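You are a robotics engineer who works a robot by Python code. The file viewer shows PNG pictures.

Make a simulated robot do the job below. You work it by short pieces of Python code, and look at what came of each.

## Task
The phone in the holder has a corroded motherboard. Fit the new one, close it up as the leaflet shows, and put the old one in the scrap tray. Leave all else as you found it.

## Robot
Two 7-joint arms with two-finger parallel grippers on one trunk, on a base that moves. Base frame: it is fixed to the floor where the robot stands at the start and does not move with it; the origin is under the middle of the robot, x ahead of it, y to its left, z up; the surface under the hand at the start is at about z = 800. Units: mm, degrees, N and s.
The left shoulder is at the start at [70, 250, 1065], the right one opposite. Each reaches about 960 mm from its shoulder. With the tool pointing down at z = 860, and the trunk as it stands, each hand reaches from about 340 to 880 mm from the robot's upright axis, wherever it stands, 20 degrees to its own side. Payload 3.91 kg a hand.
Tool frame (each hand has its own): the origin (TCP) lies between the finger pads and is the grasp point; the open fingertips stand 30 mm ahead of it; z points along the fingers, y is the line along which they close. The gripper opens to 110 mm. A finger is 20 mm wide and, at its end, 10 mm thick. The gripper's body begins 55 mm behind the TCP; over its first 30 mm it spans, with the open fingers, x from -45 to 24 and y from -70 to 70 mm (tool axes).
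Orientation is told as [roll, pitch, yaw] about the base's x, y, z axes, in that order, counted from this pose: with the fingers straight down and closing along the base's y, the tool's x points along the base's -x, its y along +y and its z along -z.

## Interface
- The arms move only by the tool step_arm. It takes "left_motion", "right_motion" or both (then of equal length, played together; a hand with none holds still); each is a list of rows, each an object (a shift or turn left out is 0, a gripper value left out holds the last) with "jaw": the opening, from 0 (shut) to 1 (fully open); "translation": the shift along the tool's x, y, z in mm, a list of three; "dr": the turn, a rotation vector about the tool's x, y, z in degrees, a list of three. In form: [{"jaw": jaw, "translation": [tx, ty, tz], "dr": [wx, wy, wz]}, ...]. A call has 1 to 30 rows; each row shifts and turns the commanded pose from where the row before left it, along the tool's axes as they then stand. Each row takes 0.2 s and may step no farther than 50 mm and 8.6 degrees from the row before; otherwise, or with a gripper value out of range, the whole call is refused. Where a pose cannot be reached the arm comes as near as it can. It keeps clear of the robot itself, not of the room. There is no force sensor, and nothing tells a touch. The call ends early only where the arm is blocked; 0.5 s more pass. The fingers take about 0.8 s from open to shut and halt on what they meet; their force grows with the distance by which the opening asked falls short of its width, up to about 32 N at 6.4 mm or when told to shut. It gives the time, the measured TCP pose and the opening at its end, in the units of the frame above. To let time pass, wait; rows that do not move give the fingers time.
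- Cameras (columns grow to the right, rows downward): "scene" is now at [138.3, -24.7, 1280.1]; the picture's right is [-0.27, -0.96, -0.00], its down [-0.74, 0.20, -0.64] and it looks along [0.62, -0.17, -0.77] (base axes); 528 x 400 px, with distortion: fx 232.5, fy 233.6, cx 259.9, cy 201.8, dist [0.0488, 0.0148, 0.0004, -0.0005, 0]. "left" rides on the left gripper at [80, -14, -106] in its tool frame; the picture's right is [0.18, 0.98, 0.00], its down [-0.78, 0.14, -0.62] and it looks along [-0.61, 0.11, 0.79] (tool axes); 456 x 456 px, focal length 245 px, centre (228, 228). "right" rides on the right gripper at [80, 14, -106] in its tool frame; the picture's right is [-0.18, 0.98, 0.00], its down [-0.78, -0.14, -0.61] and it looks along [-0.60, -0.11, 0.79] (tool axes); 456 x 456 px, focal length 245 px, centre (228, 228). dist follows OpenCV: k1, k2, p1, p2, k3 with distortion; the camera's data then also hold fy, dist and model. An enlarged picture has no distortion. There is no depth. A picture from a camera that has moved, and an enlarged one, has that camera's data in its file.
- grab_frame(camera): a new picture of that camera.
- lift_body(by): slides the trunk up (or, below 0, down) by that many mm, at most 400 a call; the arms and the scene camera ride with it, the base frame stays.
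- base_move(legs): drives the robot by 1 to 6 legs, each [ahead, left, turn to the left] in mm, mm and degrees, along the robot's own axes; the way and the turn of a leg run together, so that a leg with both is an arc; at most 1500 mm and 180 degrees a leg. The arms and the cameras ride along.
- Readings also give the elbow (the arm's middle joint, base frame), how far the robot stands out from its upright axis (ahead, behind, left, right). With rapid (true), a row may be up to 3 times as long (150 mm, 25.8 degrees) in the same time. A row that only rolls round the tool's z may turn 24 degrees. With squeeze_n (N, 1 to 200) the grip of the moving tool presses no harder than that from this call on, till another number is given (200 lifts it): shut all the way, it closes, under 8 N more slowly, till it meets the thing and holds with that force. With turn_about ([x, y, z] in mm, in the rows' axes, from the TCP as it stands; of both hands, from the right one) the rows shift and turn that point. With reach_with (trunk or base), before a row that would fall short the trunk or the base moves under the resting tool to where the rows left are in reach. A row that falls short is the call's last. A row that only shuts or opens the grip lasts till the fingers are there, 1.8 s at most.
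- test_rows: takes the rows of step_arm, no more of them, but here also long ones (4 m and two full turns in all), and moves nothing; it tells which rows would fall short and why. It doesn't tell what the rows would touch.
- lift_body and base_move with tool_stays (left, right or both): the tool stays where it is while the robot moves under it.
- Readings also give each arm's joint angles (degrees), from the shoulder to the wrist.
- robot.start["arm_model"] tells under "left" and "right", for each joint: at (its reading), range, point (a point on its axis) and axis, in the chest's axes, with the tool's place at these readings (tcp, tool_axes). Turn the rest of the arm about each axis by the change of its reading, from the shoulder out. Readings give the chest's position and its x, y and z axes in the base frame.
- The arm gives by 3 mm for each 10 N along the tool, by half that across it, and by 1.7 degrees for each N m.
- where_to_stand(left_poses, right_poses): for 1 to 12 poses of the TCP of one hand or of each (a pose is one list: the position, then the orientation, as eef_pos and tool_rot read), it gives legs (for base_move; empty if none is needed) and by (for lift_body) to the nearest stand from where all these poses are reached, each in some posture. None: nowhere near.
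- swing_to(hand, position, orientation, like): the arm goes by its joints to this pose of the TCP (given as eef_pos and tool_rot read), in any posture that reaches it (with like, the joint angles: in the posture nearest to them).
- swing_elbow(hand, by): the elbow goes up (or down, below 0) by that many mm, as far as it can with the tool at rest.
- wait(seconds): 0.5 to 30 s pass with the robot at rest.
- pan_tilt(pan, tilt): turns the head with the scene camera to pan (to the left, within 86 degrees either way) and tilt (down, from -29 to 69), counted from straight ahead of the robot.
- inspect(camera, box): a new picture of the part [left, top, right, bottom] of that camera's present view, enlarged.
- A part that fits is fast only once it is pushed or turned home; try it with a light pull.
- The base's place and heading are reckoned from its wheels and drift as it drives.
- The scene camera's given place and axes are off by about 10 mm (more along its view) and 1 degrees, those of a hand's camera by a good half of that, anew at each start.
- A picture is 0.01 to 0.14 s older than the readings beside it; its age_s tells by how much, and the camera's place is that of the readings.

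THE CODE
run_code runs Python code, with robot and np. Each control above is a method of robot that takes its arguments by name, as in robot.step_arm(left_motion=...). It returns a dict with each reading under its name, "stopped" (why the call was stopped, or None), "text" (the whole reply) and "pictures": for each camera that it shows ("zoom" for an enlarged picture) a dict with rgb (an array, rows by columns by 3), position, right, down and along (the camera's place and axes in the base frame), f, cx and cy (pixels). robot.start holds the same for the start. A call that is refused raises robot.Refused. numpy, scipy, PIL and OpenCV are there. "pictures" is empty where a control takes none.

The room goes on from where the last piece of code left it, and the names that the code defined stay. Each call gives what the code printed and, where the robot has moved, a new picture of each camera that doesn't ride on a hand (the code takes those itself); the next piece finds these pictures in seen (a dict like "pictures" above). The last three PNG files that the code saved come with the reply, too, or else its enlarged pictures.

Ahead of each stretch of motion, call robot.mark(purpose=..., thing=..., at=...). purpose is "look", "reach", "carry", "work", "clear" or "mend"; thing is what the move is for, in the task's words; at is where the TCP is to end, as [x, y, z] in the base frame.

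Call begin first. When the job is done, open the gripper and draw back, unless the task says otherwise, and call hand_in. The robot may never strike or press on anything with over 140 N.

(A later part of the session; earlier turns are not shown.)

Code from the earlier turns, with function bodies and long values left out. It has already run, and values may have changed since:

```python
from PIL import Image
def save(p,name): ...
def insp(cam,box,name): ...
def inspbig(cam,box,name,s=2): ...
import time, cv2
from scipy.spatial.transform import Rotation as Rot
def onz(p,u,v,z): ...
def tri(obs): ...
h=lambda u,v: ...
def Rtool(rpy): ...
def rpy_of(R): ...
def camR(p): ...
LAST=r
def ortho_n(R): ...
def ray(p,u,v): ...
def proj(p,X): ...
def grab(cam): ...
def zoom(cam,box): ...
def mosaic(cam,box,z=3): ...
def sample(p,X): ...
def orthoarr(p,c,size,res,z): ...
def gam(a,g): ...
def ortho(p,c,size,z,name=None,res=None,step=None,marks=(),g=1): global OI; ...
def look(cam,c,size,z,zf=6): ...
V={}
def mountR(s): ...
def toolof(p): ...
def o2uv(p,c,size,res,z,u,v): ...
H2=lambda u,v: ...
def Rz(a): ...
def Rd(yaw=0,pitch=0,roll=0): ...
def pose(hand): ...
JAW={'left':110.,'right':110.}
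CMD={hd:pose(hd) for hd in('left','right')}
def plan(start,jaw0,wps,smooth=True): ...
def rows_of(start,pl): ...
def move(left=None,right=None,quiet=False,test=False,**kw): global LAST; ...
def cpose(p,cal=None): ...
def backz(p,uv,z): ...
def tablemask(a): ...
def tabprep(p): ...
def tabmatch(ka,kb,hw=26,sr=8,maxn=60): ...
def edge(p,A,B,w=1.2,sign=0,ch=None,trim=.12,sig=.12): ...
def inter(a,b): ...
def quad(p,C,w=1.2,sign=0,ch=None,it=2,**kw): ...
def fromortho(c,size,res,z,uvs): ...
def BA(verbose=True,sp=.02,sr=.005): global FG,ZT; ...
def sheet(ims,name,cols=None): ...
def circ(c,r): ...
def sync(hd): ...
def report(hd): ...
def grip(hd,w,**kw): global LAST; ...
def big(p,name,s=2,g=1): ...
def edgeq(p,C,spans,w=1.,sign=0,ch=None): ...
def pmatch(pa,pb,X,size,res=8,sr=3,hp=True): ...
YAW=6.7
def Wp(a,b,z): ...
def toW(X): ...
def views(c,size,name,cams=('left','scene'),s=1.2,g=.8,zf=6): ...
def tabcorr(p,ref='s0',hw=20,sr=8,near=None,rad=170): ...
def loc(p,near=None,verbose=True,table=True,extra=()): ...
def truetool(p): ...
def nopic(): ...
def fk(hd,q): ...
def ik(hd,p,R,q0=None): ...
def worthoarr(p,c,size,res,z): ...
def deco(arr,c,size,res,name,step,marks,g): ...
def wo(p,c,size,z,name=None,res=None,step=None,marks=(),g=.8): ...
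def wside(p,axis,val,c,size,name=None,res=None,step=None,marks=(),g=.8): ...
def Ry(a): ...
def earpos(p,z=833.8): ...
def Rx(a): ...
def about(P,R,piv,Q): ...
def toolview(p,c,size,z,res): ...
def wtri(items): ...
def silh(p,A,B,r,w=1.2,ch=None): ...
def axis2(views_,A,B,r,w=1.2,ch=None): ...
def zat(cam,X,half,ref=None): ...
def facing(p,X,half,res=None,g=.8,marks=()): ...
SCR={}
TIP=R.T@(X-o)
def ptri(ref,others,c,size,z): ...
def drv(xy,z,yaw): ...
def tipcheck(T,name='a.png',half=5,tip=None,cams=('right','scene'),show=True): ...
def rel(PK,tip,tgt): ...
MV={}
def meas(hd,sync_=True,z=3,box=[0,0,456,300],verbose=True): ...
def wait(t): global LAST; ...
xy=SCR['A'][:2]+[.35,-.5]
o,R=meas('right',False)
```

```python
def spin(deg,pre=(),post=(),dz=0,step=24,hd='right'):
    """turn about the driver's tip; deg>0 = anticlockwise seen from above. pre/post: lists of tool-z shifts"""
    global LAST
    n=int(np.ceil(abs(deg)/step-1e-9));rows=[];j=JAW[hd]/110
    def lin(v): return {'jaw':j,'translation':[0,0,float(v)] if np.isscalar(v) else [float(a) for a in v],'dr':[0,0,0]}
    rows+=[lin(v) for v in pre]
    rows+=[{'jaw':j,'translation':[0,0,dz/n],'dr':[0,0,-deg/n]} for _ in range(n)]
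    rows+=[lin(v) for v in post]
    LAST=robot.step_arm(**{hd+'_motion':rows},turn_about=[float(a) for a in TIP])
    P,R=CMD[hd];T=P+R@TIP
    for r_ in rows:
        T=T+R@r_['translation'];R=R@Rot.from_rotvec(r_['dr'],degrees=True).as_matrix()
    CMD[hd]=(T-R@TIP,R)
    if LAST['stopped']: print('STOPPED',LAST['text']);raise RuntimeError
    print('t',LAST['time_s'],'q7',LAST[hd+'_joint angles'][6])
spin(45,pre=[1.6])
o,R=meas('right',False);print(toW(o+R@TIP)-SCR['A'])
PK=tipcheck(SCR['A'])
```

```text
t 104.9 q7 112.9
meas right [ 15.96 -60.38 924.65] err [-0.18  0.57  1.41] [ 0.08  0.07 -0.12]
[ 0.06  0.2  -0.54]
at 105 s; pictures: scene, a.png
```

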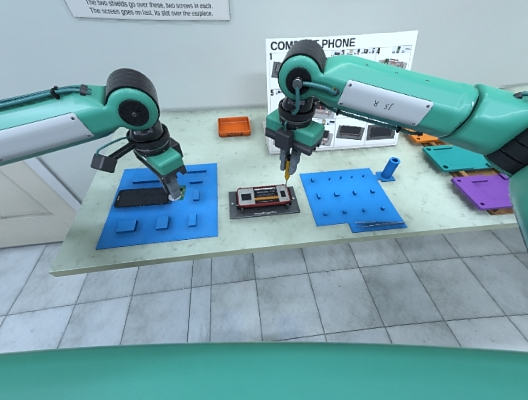

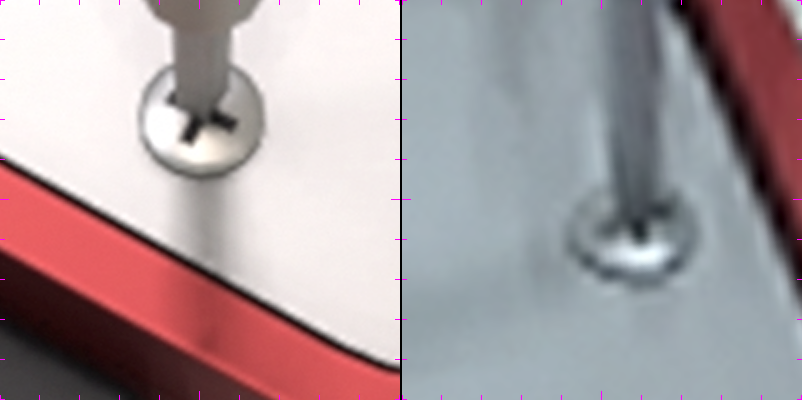

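```python
spin(270)
o,R=meas('right',False);print(toW(o+R@TIP)-SCR['A'])
PK=tipcheck(SCR['A'])
```

```text
t 107.7 q7 -157.3
meas right [ 14.73 -60.36 925.28] err [-0.53  0.08  2.04] [ 0.21  0.11 -0.03]
[-0.37 -0.07  0.08]
at 108 s; pictures: scene, a.png
```

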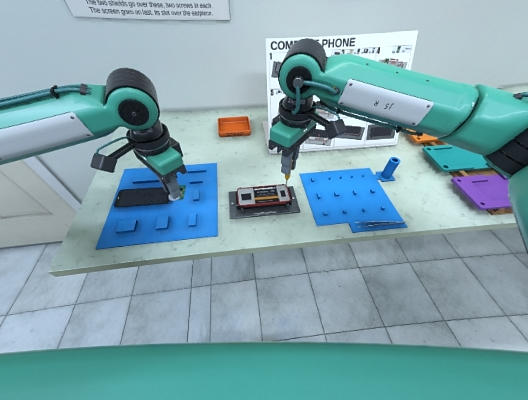

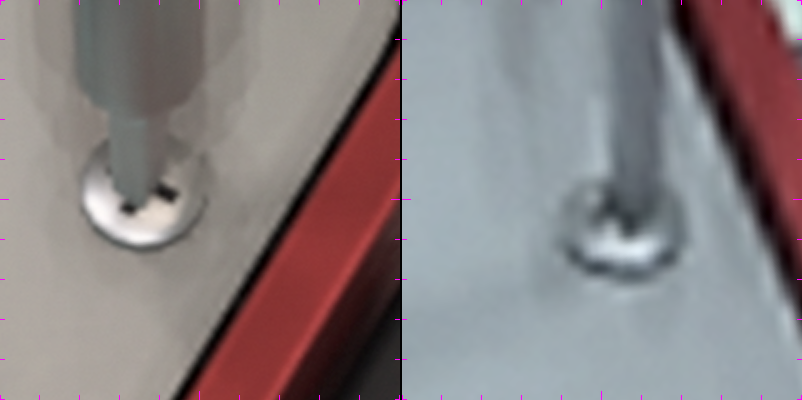

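```python
def sview(box=[200,150,340,240]):
    p=mosaic('scene',box,6);loc(p,verbose=False);MV['scene']=p;return p
ps=sview()
pr=zat('right',Wp(*SCR['A']),13,MV['right'])
n='A'
sheet([wo(V['s15'],SCR[n][:2],(7,7),831.6,res=45,g=1),wo(ps,SCR[n][:2],(7,7),831.6,res=45,g=1),wo(V['r15z'],SCR[n][:2],(7,7),831.6,res=45,g=1),wo(pr,SCR[n][:2],(7,7),831.6,res=45,g=1)],'a.png')
```

```text
at 108 s; pictures: a.png
```

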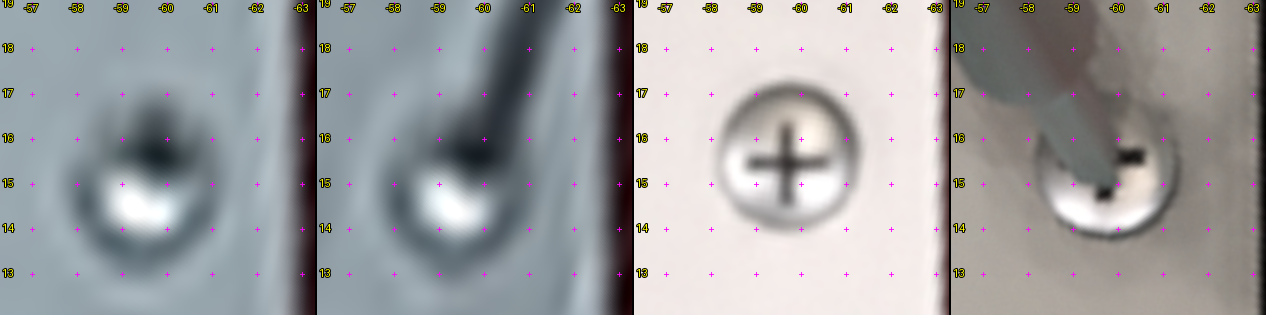

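```python
def tcrop(p,X,half,res,g=.8):
    o,R=truetool(p);c,Rc=cpose(p);Xw=o+R@np.array(X,float);n=int(2*half*res);t=(np.arange(n)+.5)/res-half
    return Image.fromarray(gam(sample(p,Xw+t[None,:,None]*Rc[:,0]+t[:,None,None]*Rc[:,1]),g))
pn=mosaic('right',[190,130,270,260],6)
sheet([tcrop(V['r15z'],[0,0,50],14,14),tcrop(pn,[0,0,50],14,14),tcrop(V['r15z'],TIP-[0,0,2],3,65,.7),tcrop(pr,TIP-[0,0,2],3,65,.7)],'a.png')
```

```text
at 108 s; pictures: a.png
```

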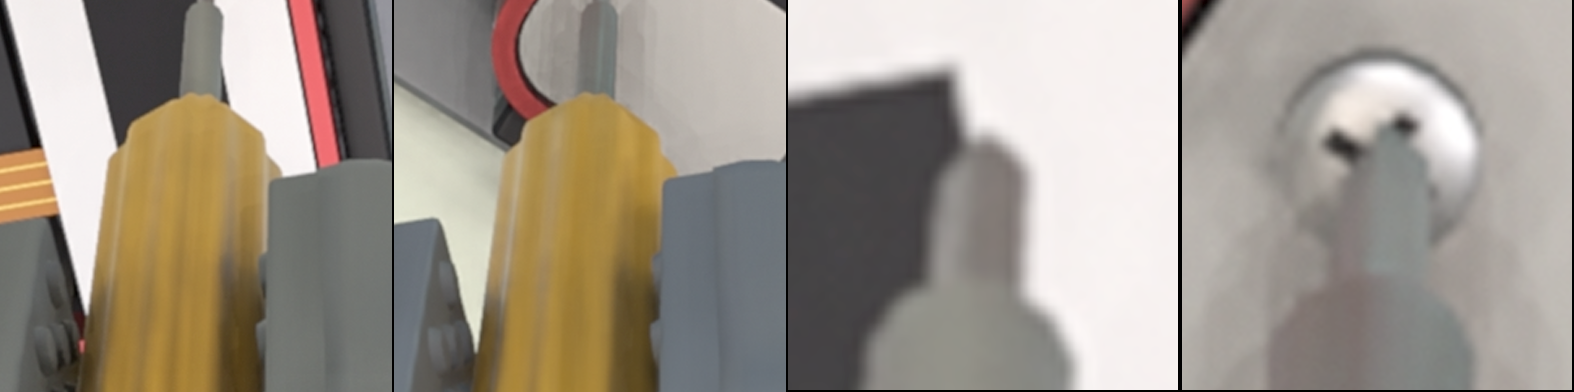

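```python
robot.mark(purpose="work",thing="screw of the lower shield",at=drv(SCR['A'],828,-225)['p'].tolist())
spin(-315,pre=[-3.0],post=[1.5,1.5])
o,R=meas('right',False);print(toW(o+R@TIP)-SCR['A'])
spin(45,step=12)
o,R=meas('right',False);print(toW(o+R@TIP)-SCR['A'])
PK=tipcheck(SCR['A'])
```

```text
t 111.2 q7 157.8
meas right [ 15.66 -60.72 924.96] err [0.06 0.16 1.72] [ 0.08  0.16 -0.03]
[ 0.15 -0.21 -0.24]
t 112.6 q7 112.6
meas right [ 16.32 -60.61 924.7 ] err [0.18 0.34 1.45] [0.04 0.25 0.06]
[ 0.11 -0.09 -0.5 ]
at 113 s; pictures: scene, a.png
```

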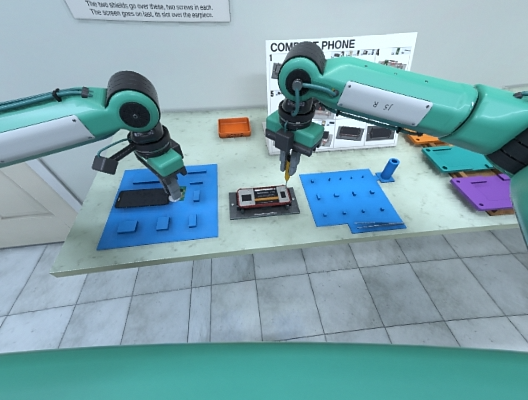

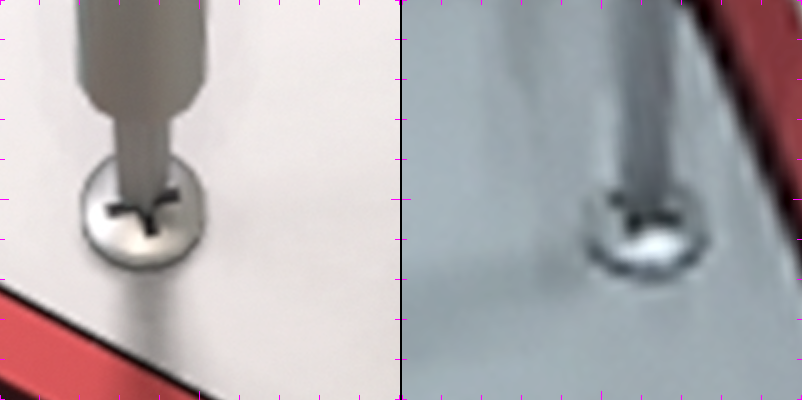

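```python
def scrim(n,T=None):
    T=SCR[n] if T is None else T
    pr=zat('right',Wp(*T),13,MV['right']);return wo(pr,T[:2],(6,6),T[2],res=45,g=1)
ims=[scrim('A')]
spin(120,step=15)
o,R=meas('right',False);print(toW(o+R@TIP)-SCR['A']);ims.append(scrim('A'))
spin(150)
o,R=meas('right',False);print(toW(o+R@TIP)-SCR['A']);ims.append(scrim('A'))
ps=sview();ims.append(wo(ps,SCR['A'][:2],(6,6),831.6,res=45,g=1))
sheet(ims,'a.png')
```

```text
t 114.5 q7 -7.0
meas right [ 16.03 -58.92 925.14] err [-0.44  0.83  1.9 ] [-0.11  0.06 -0.24]
[-0.19  0.15 -0.06]
t 116.3 q7 -157.0
meas right [ 13.88 -60.55 925.02] err [-1.38 -0.11  1.78] [ 0.41 -0.6  -0.04]
[-0.06  0.06 -0.16]
at 116 s; pictures: scene, a.png
```

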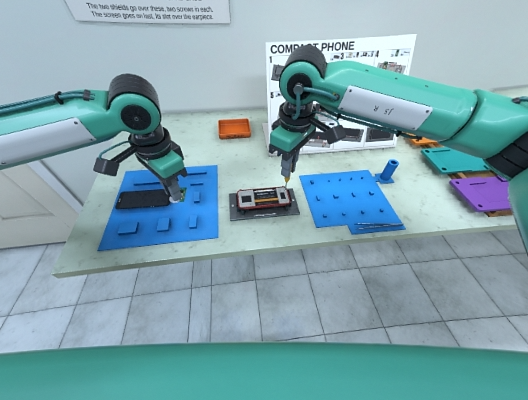

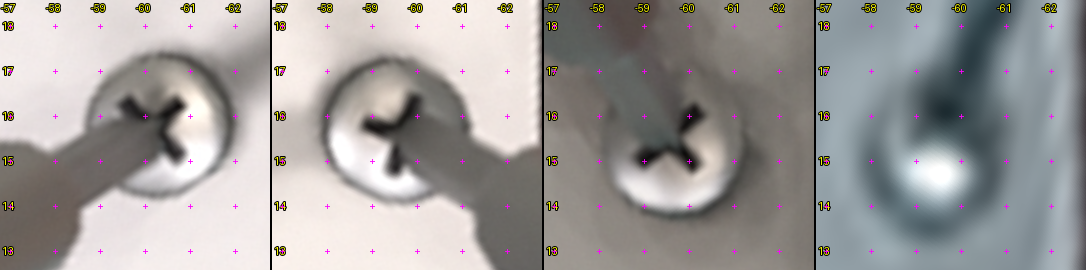

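```python
def stroke(n,back=330,fwd=330,T=None):
    spin(-back,pre=[-3.2],post=[1.6,1.3])
    spin(fwd)
    o,R=meas('right',False);print('tip',toW(o+R@TIP)-SCR[n]);return scrim(n)
ims=[stroke('A',322,330)]
ims.append(stroke('A'))
ps=sview();ims.append(wo(ps,SCR['A'][:2],(6,6),831.6,res=45,g=1))
sheet(ims,'a.png')
```

```text
t 119.9 q7 165.0
t 123.2 q7 -165.4
meas right [ 15.04 -60.66 925.35] err [-0.26 -0.13  1.81] [0.34 0.15 0.07]
tip [-0.16 -0.08  0.16]
t 126.7 q7 164.6
t 130.0 q7 -165.2
meas right [ 14.45 -60.84 925.68] err [-0.85 -0.3   1.84] [ 0.43 -0.2   0.03]
tip [-0.16 -0.1   0.49]
at 130 s; pictures: scene, a.png
```

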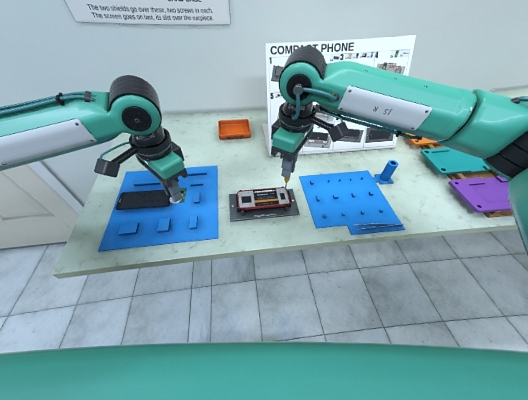

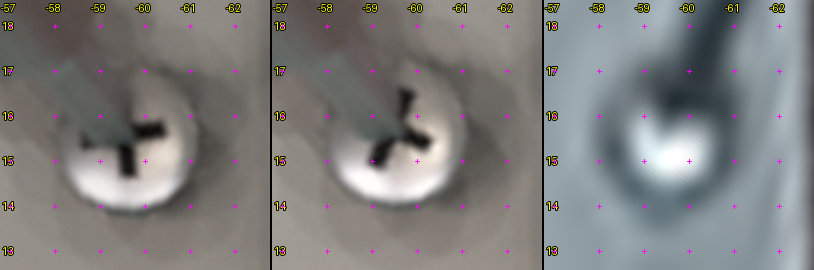

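```python
def hoverim(n,h=3):
    p=zat('scene',Wp(*SCR[n])+[0,0,h],35);return facing(p,Wp(*SCR[n])+[0,0,h],6,res=22)[0]
ims=[]
for i in range(2):
    spin(-330,pre=[-3.2]);ims.append(hoverim('A'))
    spin(330,pre=[1.6,1.3])
    o,R=meas('right',False);print('tip',toW(o+R@TIP)-SCR['A']);ims.append(scrim('A'))
sheet(ims,'a.png')
```

```text
t 133.7 q7 165.0
t 137.3 q7 -164.9
meas right [ 13.98 -60.57 926.03] err [-1.32 -0.04  1.89] [ 0.43 -0.51 -0.17]
tip [-0.14  0.17  0.85]
t 140.8 q7 165.1
t 144.4 q7 -165.2
meas right [ 14.64 -60.37 925.87] err [-0.66  0.16  1.43] [ 0.05 -0.18  0.01]
tip [-0.01 -0.26  0.68]
at 144 s; pictures: scene, a.png
```

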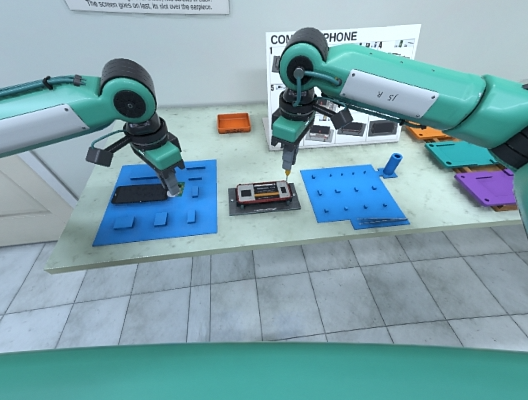

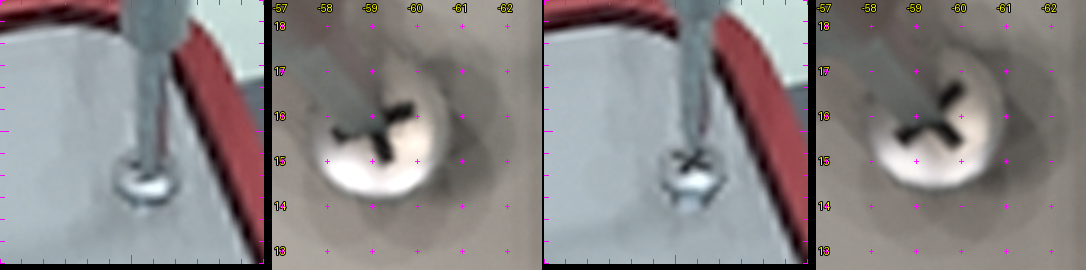

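```python
robot.mark(purpose="carry",thing="screw of the lower shield",at=(CMD['right'][0]+[0,0,10]).tolist())
move(right=[dict(p=CMD['right'][0]+[0,0,9],v=12)])
o,R=meas('right',False);print('tip',toW(o+R@TIP)-SCR['A'],LAST['chest position'])
PK=tipcheck(SCR['A']+[0,0,4],half=7)
```

```text
right at [ 545.26 -286.26  932.89] rpy [ 0.19  0.02 59.62] err [-0.3  -0.22 -0.56] [ 0.07  0.18 -0.08] | read-cam [ 0.6  -0.13 -0.42] w 12.6 q [90, 29, -79, 104, -88, 100, -165]
meas right [ 14.78 -60.28 933.99] err [-0.52  0.25  0.55] [ 0.17  0.   -0.17]
tip [-0.17  0.03  8.79] [3.3, -201.1, 1054.3]
at 146 s; pictures: scene, a.png
```

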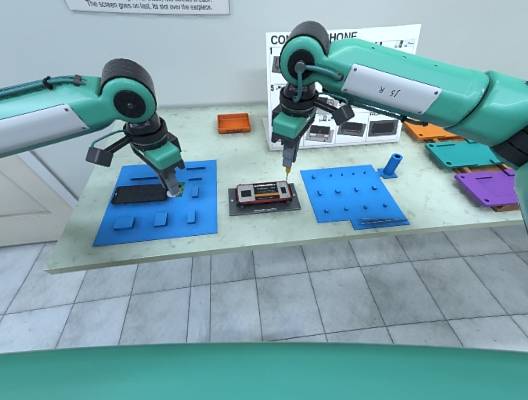

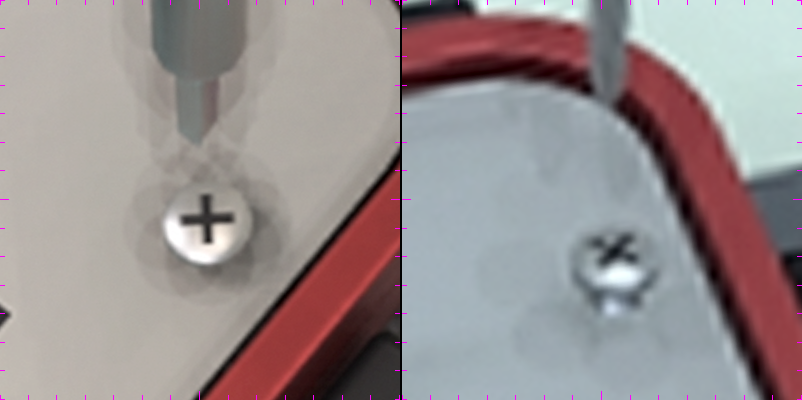

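```python
OFFS=np.array([.35,-.45])
def tiperr(n,z=None):
    o,R=meas('right',False,verbose=False);d=toW(o+R@TIP)-SCR[n];print(n,'t',LAST['time_s'],'q7',LAST['right_joint angles'][6],'tip',d);return d
def yawnow():
    R=CMD['right'][1];a=np.degrees(np.arctan2(*(Rz(YAW).T@R@[0,1,0])[[0,1]]*[-1,1]));want=-112-LAST['right_joint angles'][6]
    return a+360*np.round((want-a)/360)
def travel(n,yaw1,h=2.4,base=0):
    """carry the tip to above screw n while rolling to yaw1"""
    y0=yawnow();P,R=CMD['right'];T0=toW(P+R@TIP);T1=np.array([*(SCR[n][:2]+OFFS),SCR[n][2]+base+h]);top=max(T0[2],T1[2]+6)
    N=max(int(np.ceil(abs(yaw1-y0)/23)),int(np.linalg.norm(T1-T0)/25)+3,4);rows=[];T=T0.copy();R_=R
    pts=[]
    for i in range(1,N+1):
        s=i/N;sm=np.clip((s-.1)/.75,0,1);sm=sm*sm*(3-2*sm)
        q=T0+(T1-T0)*sm;q[2]=top if s>.1 else T0[2]+(top-T0[2])*min(1,s/.1);pts.append((q,y0+(yaw1-y0)*s))
    pts+=[(T1+[0,0,3],yaw1),(T1,yaw1)]
    for q,y in pts:
        Rn=R_@Rot.from_rotvec([0,0,-(y-y0)],degrees=True).as_matrix()
        rows.append({'jaw':0,'translation':(R.T@(Wp(*q)-Wp(*T))).tolist(),'dr':Rot.from_matrix(R.T@Rn).as_rotvec(degrees=True).tolist()});R=Rn;T=q
    global LAST
    LAST=robot.step_arm(right_motion=rows,turn_about=[float(a) for a in TIP],rapid=True)
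    CMD['right']=(Wp(*T)-R@TIP,R)
    if LAST['stopped']: print(LAST['text']);raise RuntimeError
def tshift(d): return (CMD['right'][1].T@Rz(YAW)@np.array(d,float)).tolist()
print(yawnow())
robot.mark(purpose="reach",thing="second screw of the lower shield",at=drv(SCR['B'],831.6,-277)['p'].tolist())
travel('B',-275)
d=tiperr('B')
PK=tipcheck(SCR['B'])
```

```text
53.00000000000007
B t 149.7 q7 167.9 tip [-0.44  0.04  3.17]
at 150 s; pictures: scene, a.png
```

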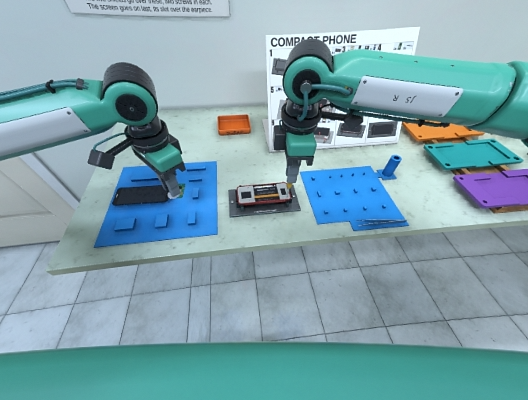

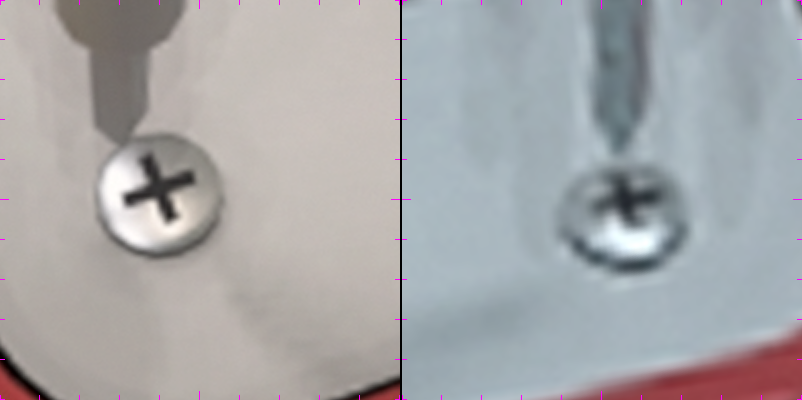

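```python
def findcross(n,z=None,p=None):
    T=SCR[n].copy();T[2]=T[2] if z is None else z
    p=p or zat('right',Wp(*T),13,MV['right']);res=30;a=worthoarr(p,T[:2],(5,5),res,T[2]).mean(2).astype(np.float32)
    best=None
    for ang in range(0,90,5):
        t=np.zeros((69,69),np.uint8)
        for b in(ang,ang+90):
            dx,dy=27*np.cos(np.radians(b)),27*np.sin(np.radians(b));cv2.line(t,(int(round(34-dx)),int(round(34-dy))),(int(round(34+dx)),int(round(34+dy))),255,8)
        t=cv2.GaussianBlur(255-t.astype(np.float32),(0,0),2);c=cv2.matchTemplate(a,t,cv2.TM_CCOEFF_NORMED);i,j=np.unravel_index(c.argmax(),c.shape)
        if best is None or c.max()>best[0]: best=(c.max(),i+34,j+34,(-ang)%90)
    return np.array([T[0]+2.5-(best[1]+.5)/res,T[1]+2.5-(best[2]+.5)/res,T[2]]),best[3],best[0]
print(findcross('B'),SCR['B'])
d2=rel(PK,{'right':(121,143),'scene':(218,153)},{'right':(160,189),'scene':(226,200)})
nopic()
```

```text
(array([-21.51, -56.6 , 831.53]), 0, np.float32(0.80144703)) [-21.8  -56.68 831.53]
tip-target [-0.83  0.48  2.81] [0.24 0.24] [0.25 0.25]
at 150 s; pictures: z.png
```

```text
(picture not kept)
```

```python
SCR['B'][:2]=[-21.53,-56.62]
def cmdtip(): return toW(CMD['right'][0]+CMD['right'][1]@TIP)
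robot.mark(purpose="work",thing="second screw of the lower shield",at=drv(SCR['B'],830,-275)['p'].tolist())
spin(60,pre=[tshift([.65,-.2,-1.6]),tshift([0,0,-1.4]),tshift([0,0,-1.3])],step=15)
d=tiperr('B');print(cmdtip()-SCR['B'])
scrim('B').save('a.png')
```

```text
t 151.5 q7 108.0
B t 151.5 q7 108.0 tip [-0.01 -0.08 -0.38]
[ 0.73 -0.71 -1.9 ]
at 152 s; pictures: scene, a.png
```

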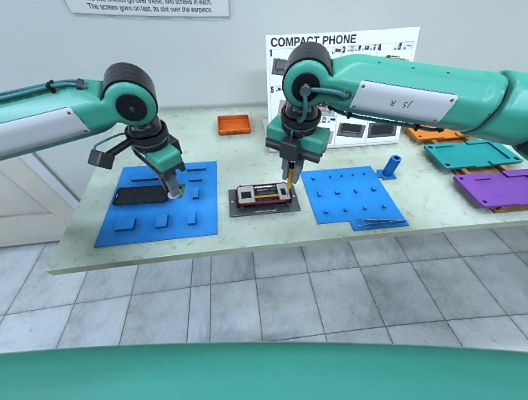

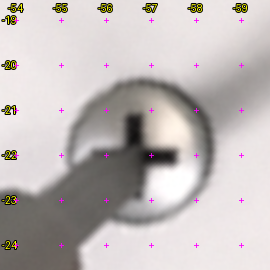

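```python
spin(50,pre=[1.5,0],step=13)
d=tiperr('B')
scrim('B').save('a.png')
```

```text
t 153.2 q7 57.9
B t 153.2 q7 57.9 tip [ 0.14  0.46 -0.54]
at 153 s; pictures: scene, a.png
```

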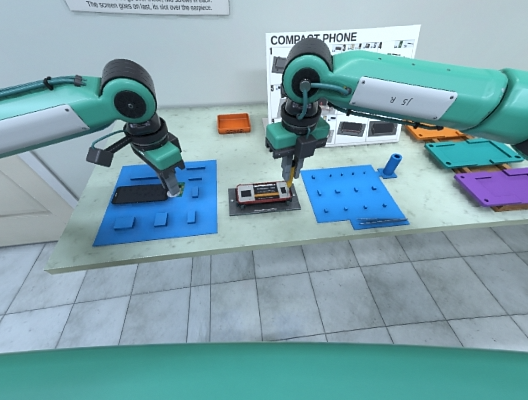

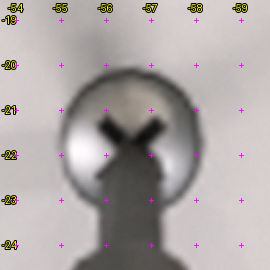

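```python
def stroke(n,deg=330,lift=4.6,rise=.32,sign=1):
    spin(-sign*deg,pre=[-lift],post=[(lift-sign*rise)/2]*2)
    spin(sign*deg)
    tiperr(n);return scrim(n)
_sp=spin
import io,contextlib
def spin(*a,**k):
    with contextlib.redirect_stdout(io.StringIO()) as f:
        try: _sp(*a,**k)
        except Exception as e: err=e
        else: err=None
    if err: print(f.getvalue());raise err
spin(222);tiperr('B');ims=[scrim('B')]
for i in range(3): ims.append(stroke('B'))
sheet(ims,'a.png')
```

```text
B t 155.6 q7 -163.6 tip [-0.35 -0.45 -0.46]
B t 162.5 q7 -163.6 tip [-0.11 -0.11 -0.15]
B t 169.4 q7 -163.7 tip [-0.16 -0.02  0.22]
B t 176.3 q7 -164.0 tip [ 0.01 -0.37  0.58]
at 176 s; pictures: scene, a.png
```

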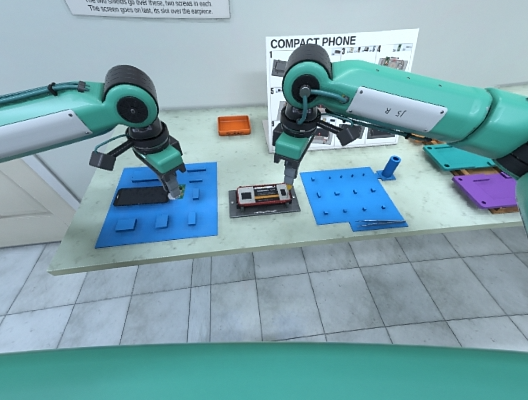

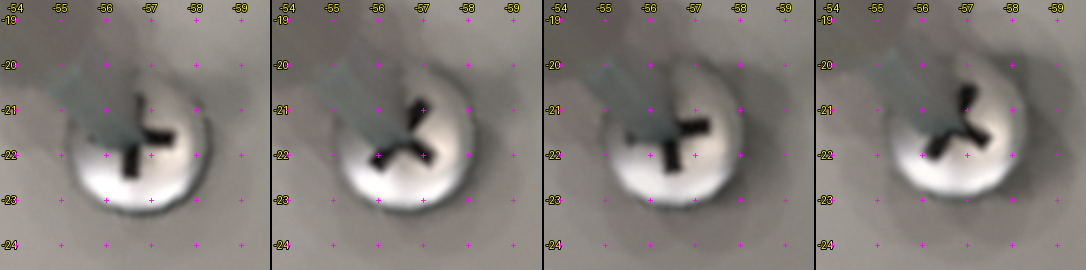

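```python
spin(-330,pre=[-4.6],post=[2.2,2.2]);ims=[];tiperr('B');ims.append(scrim('B'))
spin(140);tiperr('B');ims.append(scrim('B'))
spin(190);tiperr('B');ims.append(scrim('B'))
sheet(ims,'a.png')
```

```text
B t 180.0 q7 166.0 tip [-0.15  0.5   0.95]
B t 181.7 q7 26.1 tip [-0.11  0.23  1.11]
B t 183.7 q7 -163.9 tip [-0.01 -0.19  1.22]
at 184 s; pictures: scene, a.png
```

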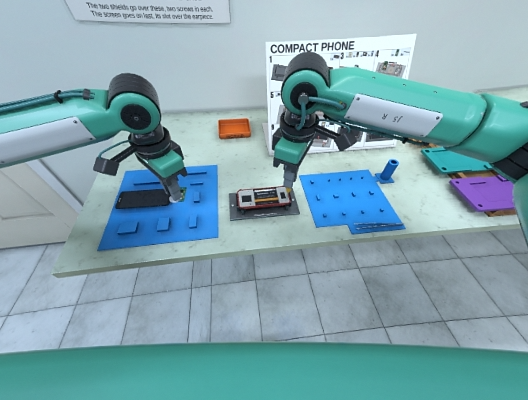

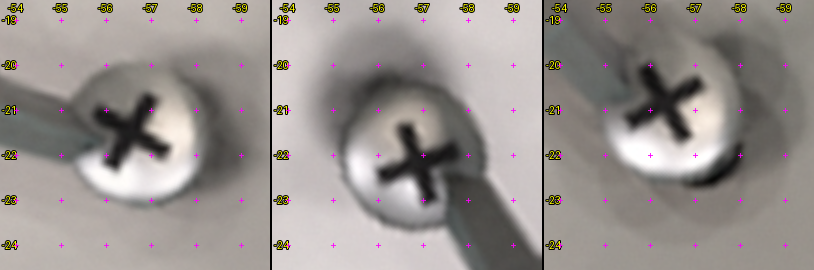

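```python
robot.mark(purpose="reach",thing="screw of the upper shield",at=drv(SCR['D'],831.6,-275)['p'].tolist())
print(cmdtip()-SCR['B'],yawnow())
OFFS=np.array([.55,-.55])
P,R=CMD['right']
move(right=[dict(p=P+[0,0,9],v=25)],quiet=True)
travel('D',-275)
d=tiperr('D');print(findcross('D'),SCR['D'],cmdtip()-SCR['D'])
PK=tipcheck(SCR['D'])
sheet([facing(zat('scene',Wp(*SCR[n]),35),Wp(*SCR[n])+[0,0,.5],4,res=35)[0] for n in 'AB']+[facing(zat('right',Wp(*SCR[n]),13),Wp(*SCR[n])+[0,0,.5],4,res=35)[0] for n in 'AB'],'b.png')
```

```text
[ 0.73 -0.71 -2.24] 56.999999999999936
D t 190.3 q7 172.7 tip [-0.14 -0.06  2.91]
(array([-21.66,  36.9 , 831.55]), 0, np.float32(0.79382175)) [-21.61  37.08 831.55] [ 0.55 -0.55  2.4 ]
at 190 s; pictures: scene, a.png, b.png
```

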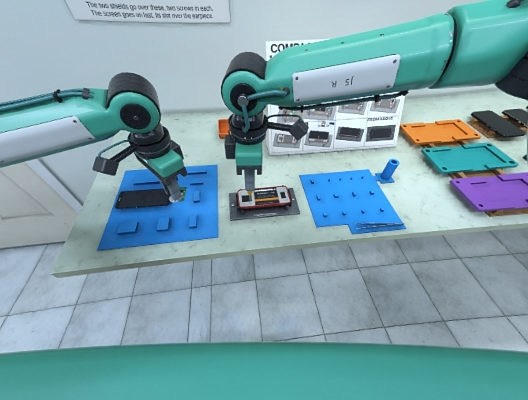

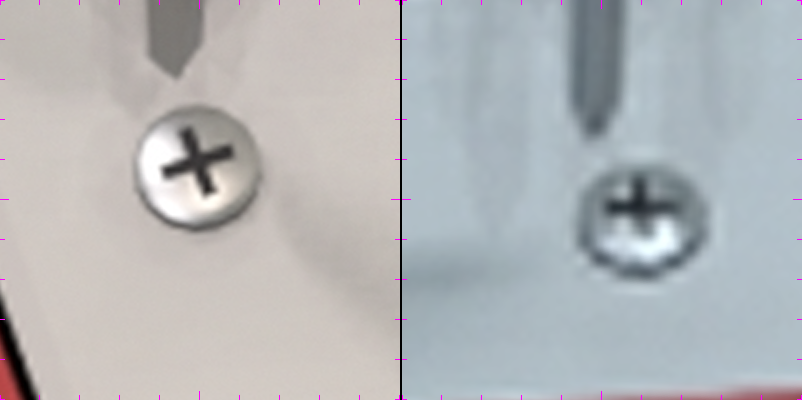

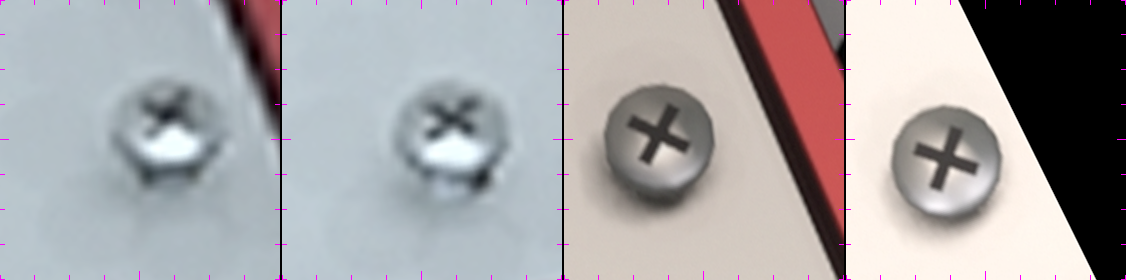

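```python
d2=rel(PK,{'right':(176,76),'scene':(192,138)},{'right':(197,162),'scene':(237,207)})
c,_,_=findcross('D');SCR['D']=c
o,R=truetool(MV['right']);Tn=R.T@(Wp(*(c+d2))-o);print(Tn,TIP)
def tipray(p=None):
    "find the apex of the tip in the right camera (tool-fixed)"
    p=p or zoom('right',[210,140,250,180]);o,R=toolof(p);q=dict(p);q.pop('delta',None);return q,o,R
q,o_,R_=tipray();print(proj(q,o_+R_@Tn),proj(q,o_+R_@TIP))
sheet([tcrop(q,Tn,2.5,70,.8),tcrop(V['r15z'],TIP,2.5,70,.8)],'a.png')
```

```text
tip-target [-0.16  1.17  3.06] [0.95 0.95] [0.9 0.9]
[-1.66 -0.2  93.39] [-0.62 -0.36 93.54]
[133.41 131.47] [128.58 117.44]
at 190 s; pictures: a.png
```

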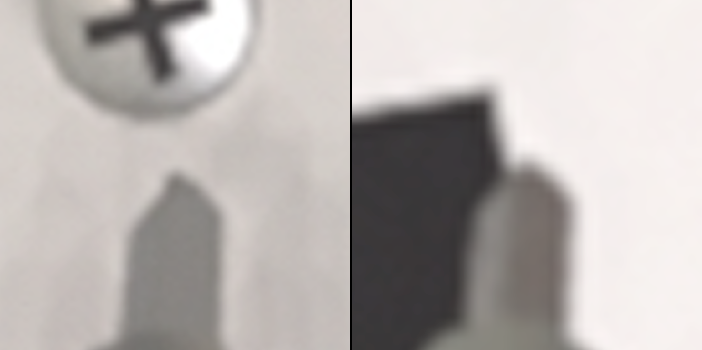

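```python
TIP=Tn.copy()
def yellow():
    q=zoom('right',[200,140,260,200]);a=q['rgb'].astype(np.float32);return np.clip((a[...,0]-a[...,2])/(a.sum(2)+30)*6-.5,0,1),q
YREF,_=yellow();TIP0=TIP.copy()
ii,jj=np.nonzero(YREF>.5);print(ii.min(),jj[ii==ii.min()].mean())
def tipupdate():
    global TIP
    y,q=yellow();i0=ii_top;t=YREF[i0-25:i0+75,j_top-110:j_top+110];c=cv2.matchTemplate(y[i0-55:i0+105,j_top-140:j_top+140],t,cv2.TM_SQDIFF)
    i,j=np.unravel_index(c.argmin(),c.shape)
    di=i-30+.5*(c[i-1,j]-c[i+1,j])/(c[i-1,j]-2*c[i,j]+c[i+1,j]);dj=j-30+.5*(c[i,j-1]-c[i,j+1])/(c[i,j-1]-2*c[i,j]+c[i,j+1])
    o,R=toolof(q);X=np.array([0,0,58.]);u0=proj(q,o+R@X);J=np.stack([proj(q,o+R@(X+e))-u0 for e in([1,0,0],[0,1,0])],1)
    d=np.linalg.solve(J,[dj,di])*85/50;TIP=TIP0+[*d,0];return d
ii_top=int(ii.min());j_top=int(jj[ii==ii.min()].mean());print(tipupdate())
def tiperr(n,z=None):
    tipupdate();o,R=meas('right',False,verbose=False);d=toW(o+R@TIP)-SCR[n];print(n,'t',LAST['time_s'],'q7',LAST['right_joint angles'][6],'tip',d,'TIP',TIP,'cmd',cmdtip()-SCR[n]);return d
d=tiperr('D')
robot.mark(purpose="work",thing="screw of the upper shield",at=drv(SCR['D'],830,-270)['p'].tolist())
spin(8,pre=[tshift([.15,-1.05,-.8])],post=[1.6,1.6,1.6])
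spin(50,step=13)
d=tiperr('D')
scrim('D').save('a.png')
```

```text
0 209.0
Traceback (most recent call last):
  File "code87", line 13, in <module>
    ii_top=int(ii.min());j_top=int(jj[ii==ii.min()].mean());print(tipupdate())
                                                                  ~~~~~~~~~^^
  File "code87", line 8, in tipupdate
    y,q=yellow();i0=ii_top;t=YREF[i0-25:i0+75,j_top-110:j_top+110];c=cv2.matchTemplate(y[i0-55:i0+105,j_top-140:j_top+140],t,cv2.TM_SQDIFF)
                                                                     ~~~~~~~~~~~~~~~~~^^^^^^^^^^^^^^^^^^^^^^^^^^^^^^^^^^^^^^^^^^^^^^^^^^^^^
cv2.error: OpenCV(4.12.0) /io/opencv/modules/imgproc/src/templmatch.cpp:587: error: (-215:Assertion failed) corr.rows <= img.rows + templ.rows - 1 && corr.cols <= img.cols + templ.cols - 1 in function 'crossCorr'
at 190 s; pictures: 1032_zoom.png, 1033_zoom.png
```

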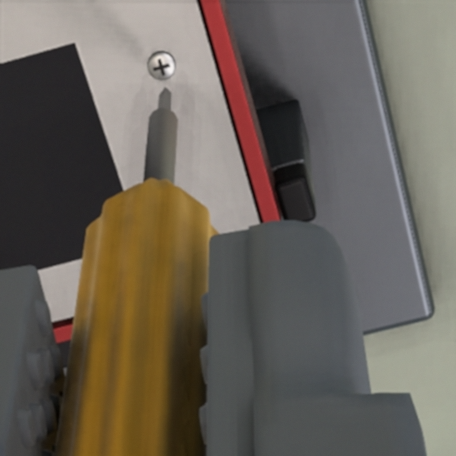

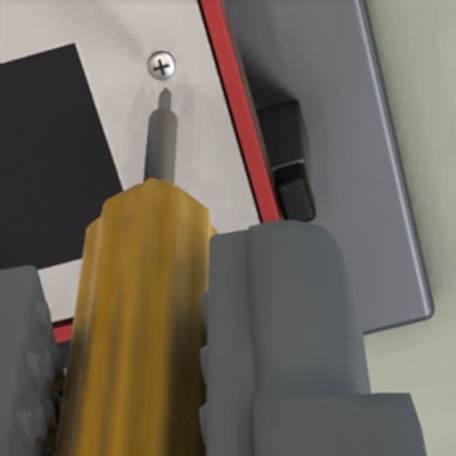

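```python
def yellow():
    q=zoom('right',[200,140,260,200]);a=q['rgb'].astype(np.float32);return np.clip((a[...,1]-a[...,2])/(a.sum(2)+30)*10-.6,0,1),q
YREF,_=yellow();TIP0=TIP.copy()
def tipupdate():
    global TIP
    y,q=yellow();t=YREF[165:245,80:200];c=cv2.matchTemplate(y[140:270,55:225],t,cv2.TM_SQDIFF)
    i,j=np.unravel_index(c[1:-1,1:-1].argmin(),(c.shape[0]-2,c.shape[1]-2));i+=1;j+=1
    di=i-25+.5*(c[i-1,j]-c[i+1,j])/(c[i-1,j]-2*c[i,j]+c[i+1,j]);dj=j-25+.5*(c[i,j-1]-c[i,j+1])/(c[i,j-1]-2*c[i,j]+c[i,j+1])
    o,R=toolof(q);X=np.array([5,0,52.]);u0=proj(q,o+R@X);J=np.stack([proj(q,o+R@(X+e))-u0 for e in([1,0,0],[0,1,0])],1)
    d=np.linalg.solve(J,[dj,di])*85/44;TIP=TIP0+[*d,0];return d
print(tipupdate())
def tiperr(n,z=None):
    tipupdate();o,R=meas('right',False,verbose=False);d=toW(o+R@TIP)-SCR[n];print(n,'t',LAST['time_s'],'q7',LAST['right_joint angles'][6],'tip',d,'TIP',TIP,'cmd',cmdtip()-SCR[n]);return d
d=tiperr('D')
robot.mark(purpose="work",thing="screw of the upper shield",at=drv(SCR['D'],830,-270)['p'].tolist())
spin(8,pre=[tshift([.15,-1.05,-.8])],post=[1.6,1.6,1.6])
spin(50,step=13)
d=tiperr('D')
scrim('D').save('a.png')
```

```text
[-0.  0.]
D t 190.3 q7 172.7 tip [-0.16  1.17  3.07] TIP [-1.66 -0.2  93.39] cmd [0.53 0.68 2.55]
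D t 192.8 q7 115.8 tip [-0.71  0.31 -0.45] TIP [-1.88 -0.01 93.39] cmd [ 0.39 -0.39 -3.05]
at 193 s; pictures: scene, a.png
```

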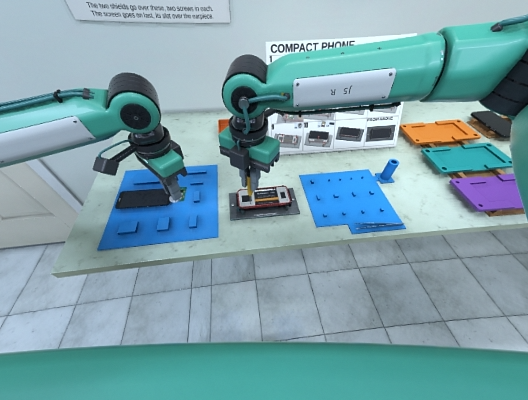

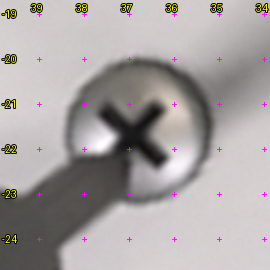

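```python
spin(282,pre=[tshift([.4,-.2,0])]);tiperr('D');ims=[scrim('D')]
TC0=cmdtip()[:2]-SCR['D'][:2]
def stroke(n,deg=330,lift=4.6,rise=.32,sign=1,off=None):
    off=OFFS if off is None else off
    e=SCR[n][:2]+off-cmdtip()[:2]
    spin(-sign*deg,pre=[tshift([*e,lift])],post=[(lift-sign*rise)/2]*2)
    spin(sign*deg)
    tiperr(n);return scrim(n)
OFFS=np.array([.7,-.55])
for i in range(3): ims.append(stroke('D'))
sheet(ims,'a.png')
```

```text
D t 195.9 q7 -165.0 tip [ 0.04 -0.13 -0.77] TIP [-1.81 -0.22 93.39] cmd [ 0.96 -0.74 -3.05]
D t 202.6 q7 -164.9 tip [ 0.34  0.07 -0.36] TIP [-1.87 -0.25 93.39] cmd [ 0.75 -0.5  -2.73]
D t 209.6 q7 -164.5 tip [-0.44 -0.19  0.26] TIP [-1.67 -0.22 93.39] cmd [ 0.58 -0.73 -2.41]
D t 216.7 q7 -164.8 tip [-0.65 -0.19  0.68] TIP [-1.41 -0.09 93.39] cmd [ 0.48 -0.73 -2.09]
at 217 s; pictures: scene, a.png
```

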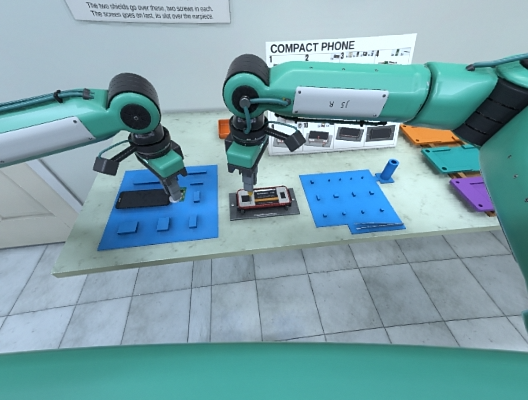

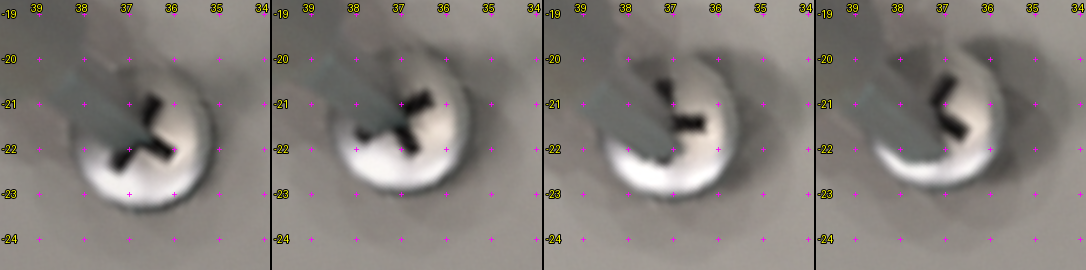

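```python
robot.mark(purpose="reach",thing="last screw of the upper shield",at=drv(SCR['C'],831.6,-270)['p'].tolist())
P,R=CMD['right']
move(right=[dict(p=P+[0,0,9],v=25)],quiet=True)
OFFS=np.array([.85,-.55])
travel('C',-268)
d=tiperr('C');c=findcross('C');print(c,SCR['C'])
ps=sview()
ims=[]
for n in 'ABD':
    ims.append(wo(ps,SCR[n][:2],(6,6),832.9,res=40,g=1))
for n in 'ABD':
    ims.append(wo(zat('right',Wp(*SCR[n]),13,MV['right']),SCR[n][:2],(6,6),832.9,res=40,g=1))
sheet(ims,'b.png',3)
PK=tipcheck(SCR['C'])
```

```text
C t 221.4 q7 158.5 tip [-0.04 -0.04  2.68] TIP [-1.52  0.04 93.39] cmd [ 0.71 -0.44  2.4 ]
(array([ 21.59,  37.19, 831.58]), 0, np.float32(0.74558496)) [ 21.44  37.14 831.58]
at 221 s; pictures: scene, b.png, a.png
```

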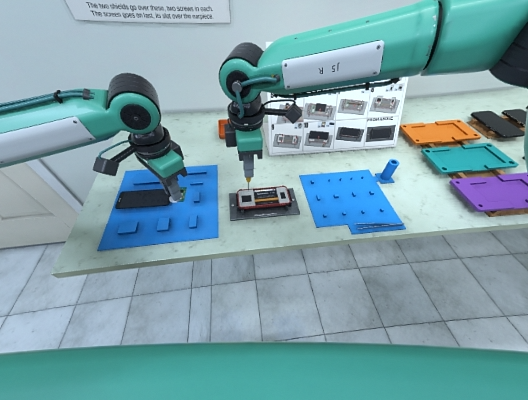

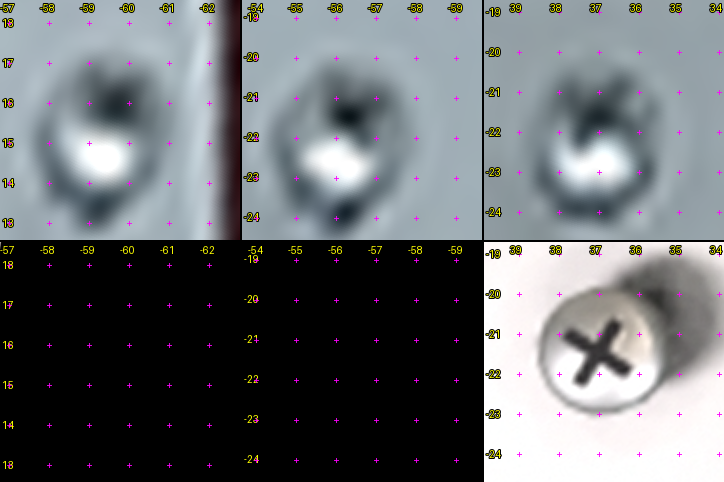

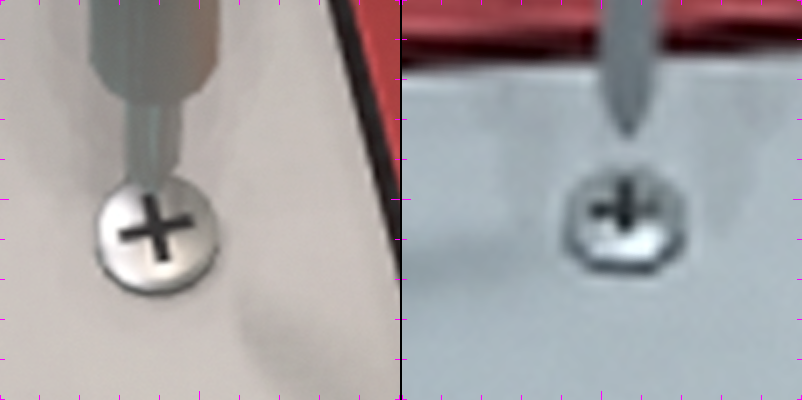

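```python
SCR['C'][:2]=[21.55,37.17]
robot.mark(purpose="work",thing="last screw of the upper shield",at=drv(SCR['C'],830,-270)['p'].tolist())
spin(-6,pre=[tshift([.1,0,-.8])],post=[1.6,1.6,1.3])
spin(330);tiperr('C');ims=[scrim('C')]
def scrim(n,T=None):
    T=SCR[n].copy() if T is None else T
    T[2]=max(T[2],cmdtip()[2]+2.8)
    pr=zat('right',Wp(*T),13,MV['right']);return wo(pr,T[:2],(6,6),T[2],res=35,g=1)
OFFS=np.array([.8,-.5])
for i in range(5): ims.append(stroke('C'))
sheet(ims,'a.png')
```

```text
C t 225.8 q7 -162.3 tip [-0.2  -0.06 -0.83] TIP [-1.51  0.06 93.39] cmd [ 0.68 -0.47 -2.9 ]
C t 232.7 q7 -162.3 tip [-0.18 -0.   -0.29] TIP [-1.54  0.05 93.39] cmd [ 0.83 -0.48 -2.58]
C t 239.7 q7 -162.3 tip [-0.21  0.01  0.04] TIP [-1.57  0.06 93.39] cmd [ 0.81 -0.47 -2.26]
C t 246.5 q7 -162.2 tip [-0.22  0.03  0.33] TIP [-1.58  0.09 93.39] cmd [ 0.78 -0.46 -1.94]
C t 253.4 q7 -162.6 tip [-0.08  0.28  0.55] TIP [-1.69  0.08 93.39] cmd [ 0.87 -0.42 -1.62]
C t 260.3 q7 -162.8 tip [-0.18  0.13  0.65] TIP [-1.75  0.06 93.39] cmd [ 0.85 -0.46 -1.3 ]
at 260 s; pictures: scene, a.png
```

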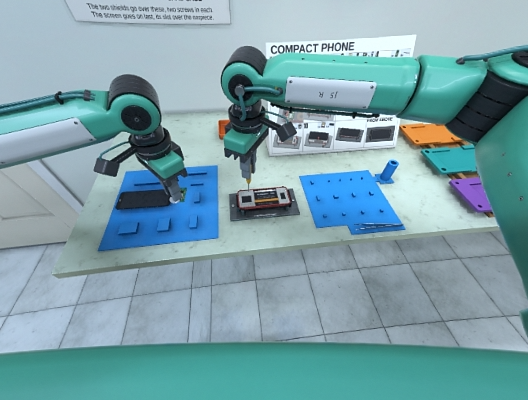

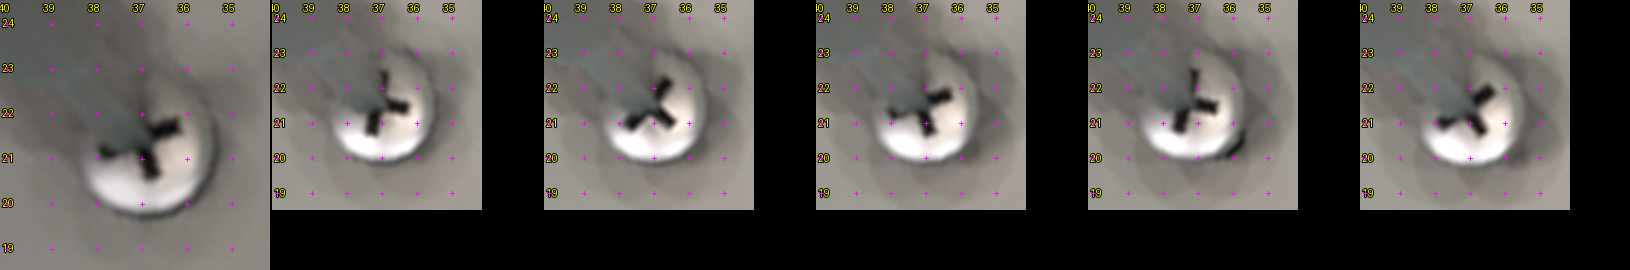

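```python
robot.mark(purpose="reach",thing="near screw of the upper shield",at=drv(SCR['D'],832.9,-270)['p'].tolist())
P,R=CMD['right']
move(right=[dict(p=P+[0,0,8],v=25)],quiet=True)
OFFS=np.array([.8,-.55])
travel('D',-268,base=1.3)
d=tiperr('D')
ps=sview()
def headpos(n,ps,pr=None,z=833.):
    pr=zat('right',Wp(*SCR[n][:2],z),13,MV['right']) if pr is None else pr
    c,a,s=findcross(n,z,pr)
    A=cv2.GaussianBlur(worthoarr(ps,SCR[n][:2],(3,3),30,z).mean(2).astype(np.float32),(0,0),6);A=A[10:-22,15:-15]
    w=np.clip(np.percentile(A,25)-A,0,None);ii,jj=np.indices(w.shape);c2=SCR[n][:2]+1.5-(np.array([(ii*w).sum(),(jj*w).sum()])/w.sum()+[10.5,15.5])/30
    X,r_=wtri([(pr,c),(ps,(*c2,z))]);print(n,X,r_,'ang',a,'score %.2f'%s,'scene-only z %.2f'%(z+(c2[0]-SCR[n][0])/.88));return X
for n in 'CDAB':
    try: headpos(n,ps)
    except Exception as e: print(n,e)
sheet([wo(ps,SCR[n][:2],(6,6),833,res=35,g=1) for n in 'ABCD']+[wo(zat('right',Wp(*SCR[n]),13,MV['right']),SCR[n][:2],(6,6),833,res=35,g=1) for n in 'CD'],'a.png')
```

```text
D t 264.9 q7 163.8 tip [0.49 0.22 4.19] TIP [-1.77 -0.22 93.39] cmd [ 1.08 -0.52  3.7 ]
C [ 21.45  36.9  833.87] [0.16 0.16] ang 35 score 0.79 scene-only z 833.94
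D [-21.44  36.98 832.89] [0.01 0.01] ang 60 score 0.75 scene-only z 833.14
A [ 15.65 -59.7  833.26] [0.02 0.02] ang 40 score 0.69 scene-only z 833.31
B [-21.63 -56.45 833.18] [0.03 0.03] ang 30 score 0.63 scene-only z 833.04
at 265 s; pictures: scene, a.png
```

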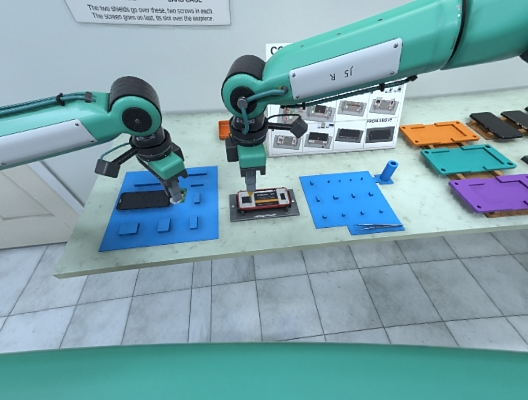

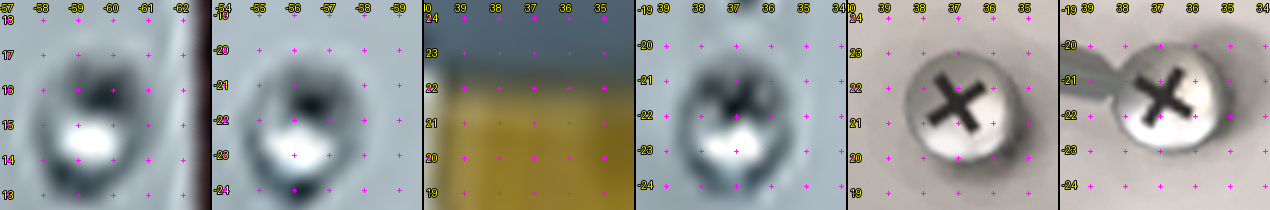

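```python
robot.mark(purpose="work",thing="near screw of the upper shield",at=drv(SCR['D'],831,-270)['p'].tolist())
spin(-2,pre=[tshift([-.4,-.15,-.8])],post=[1.6,1.6,1.4])
spin(332);tiperr('D');scrim('D').save('a.png')
```

```text
D t 269.3 q7 -162.2 tip [-0.06  0.28  0.34] TIP [-1.86 -0.26 93.39] cmd [ 0.76 -0.61 -1.7 ]
at 269 s; pictures: scene, a.png
```

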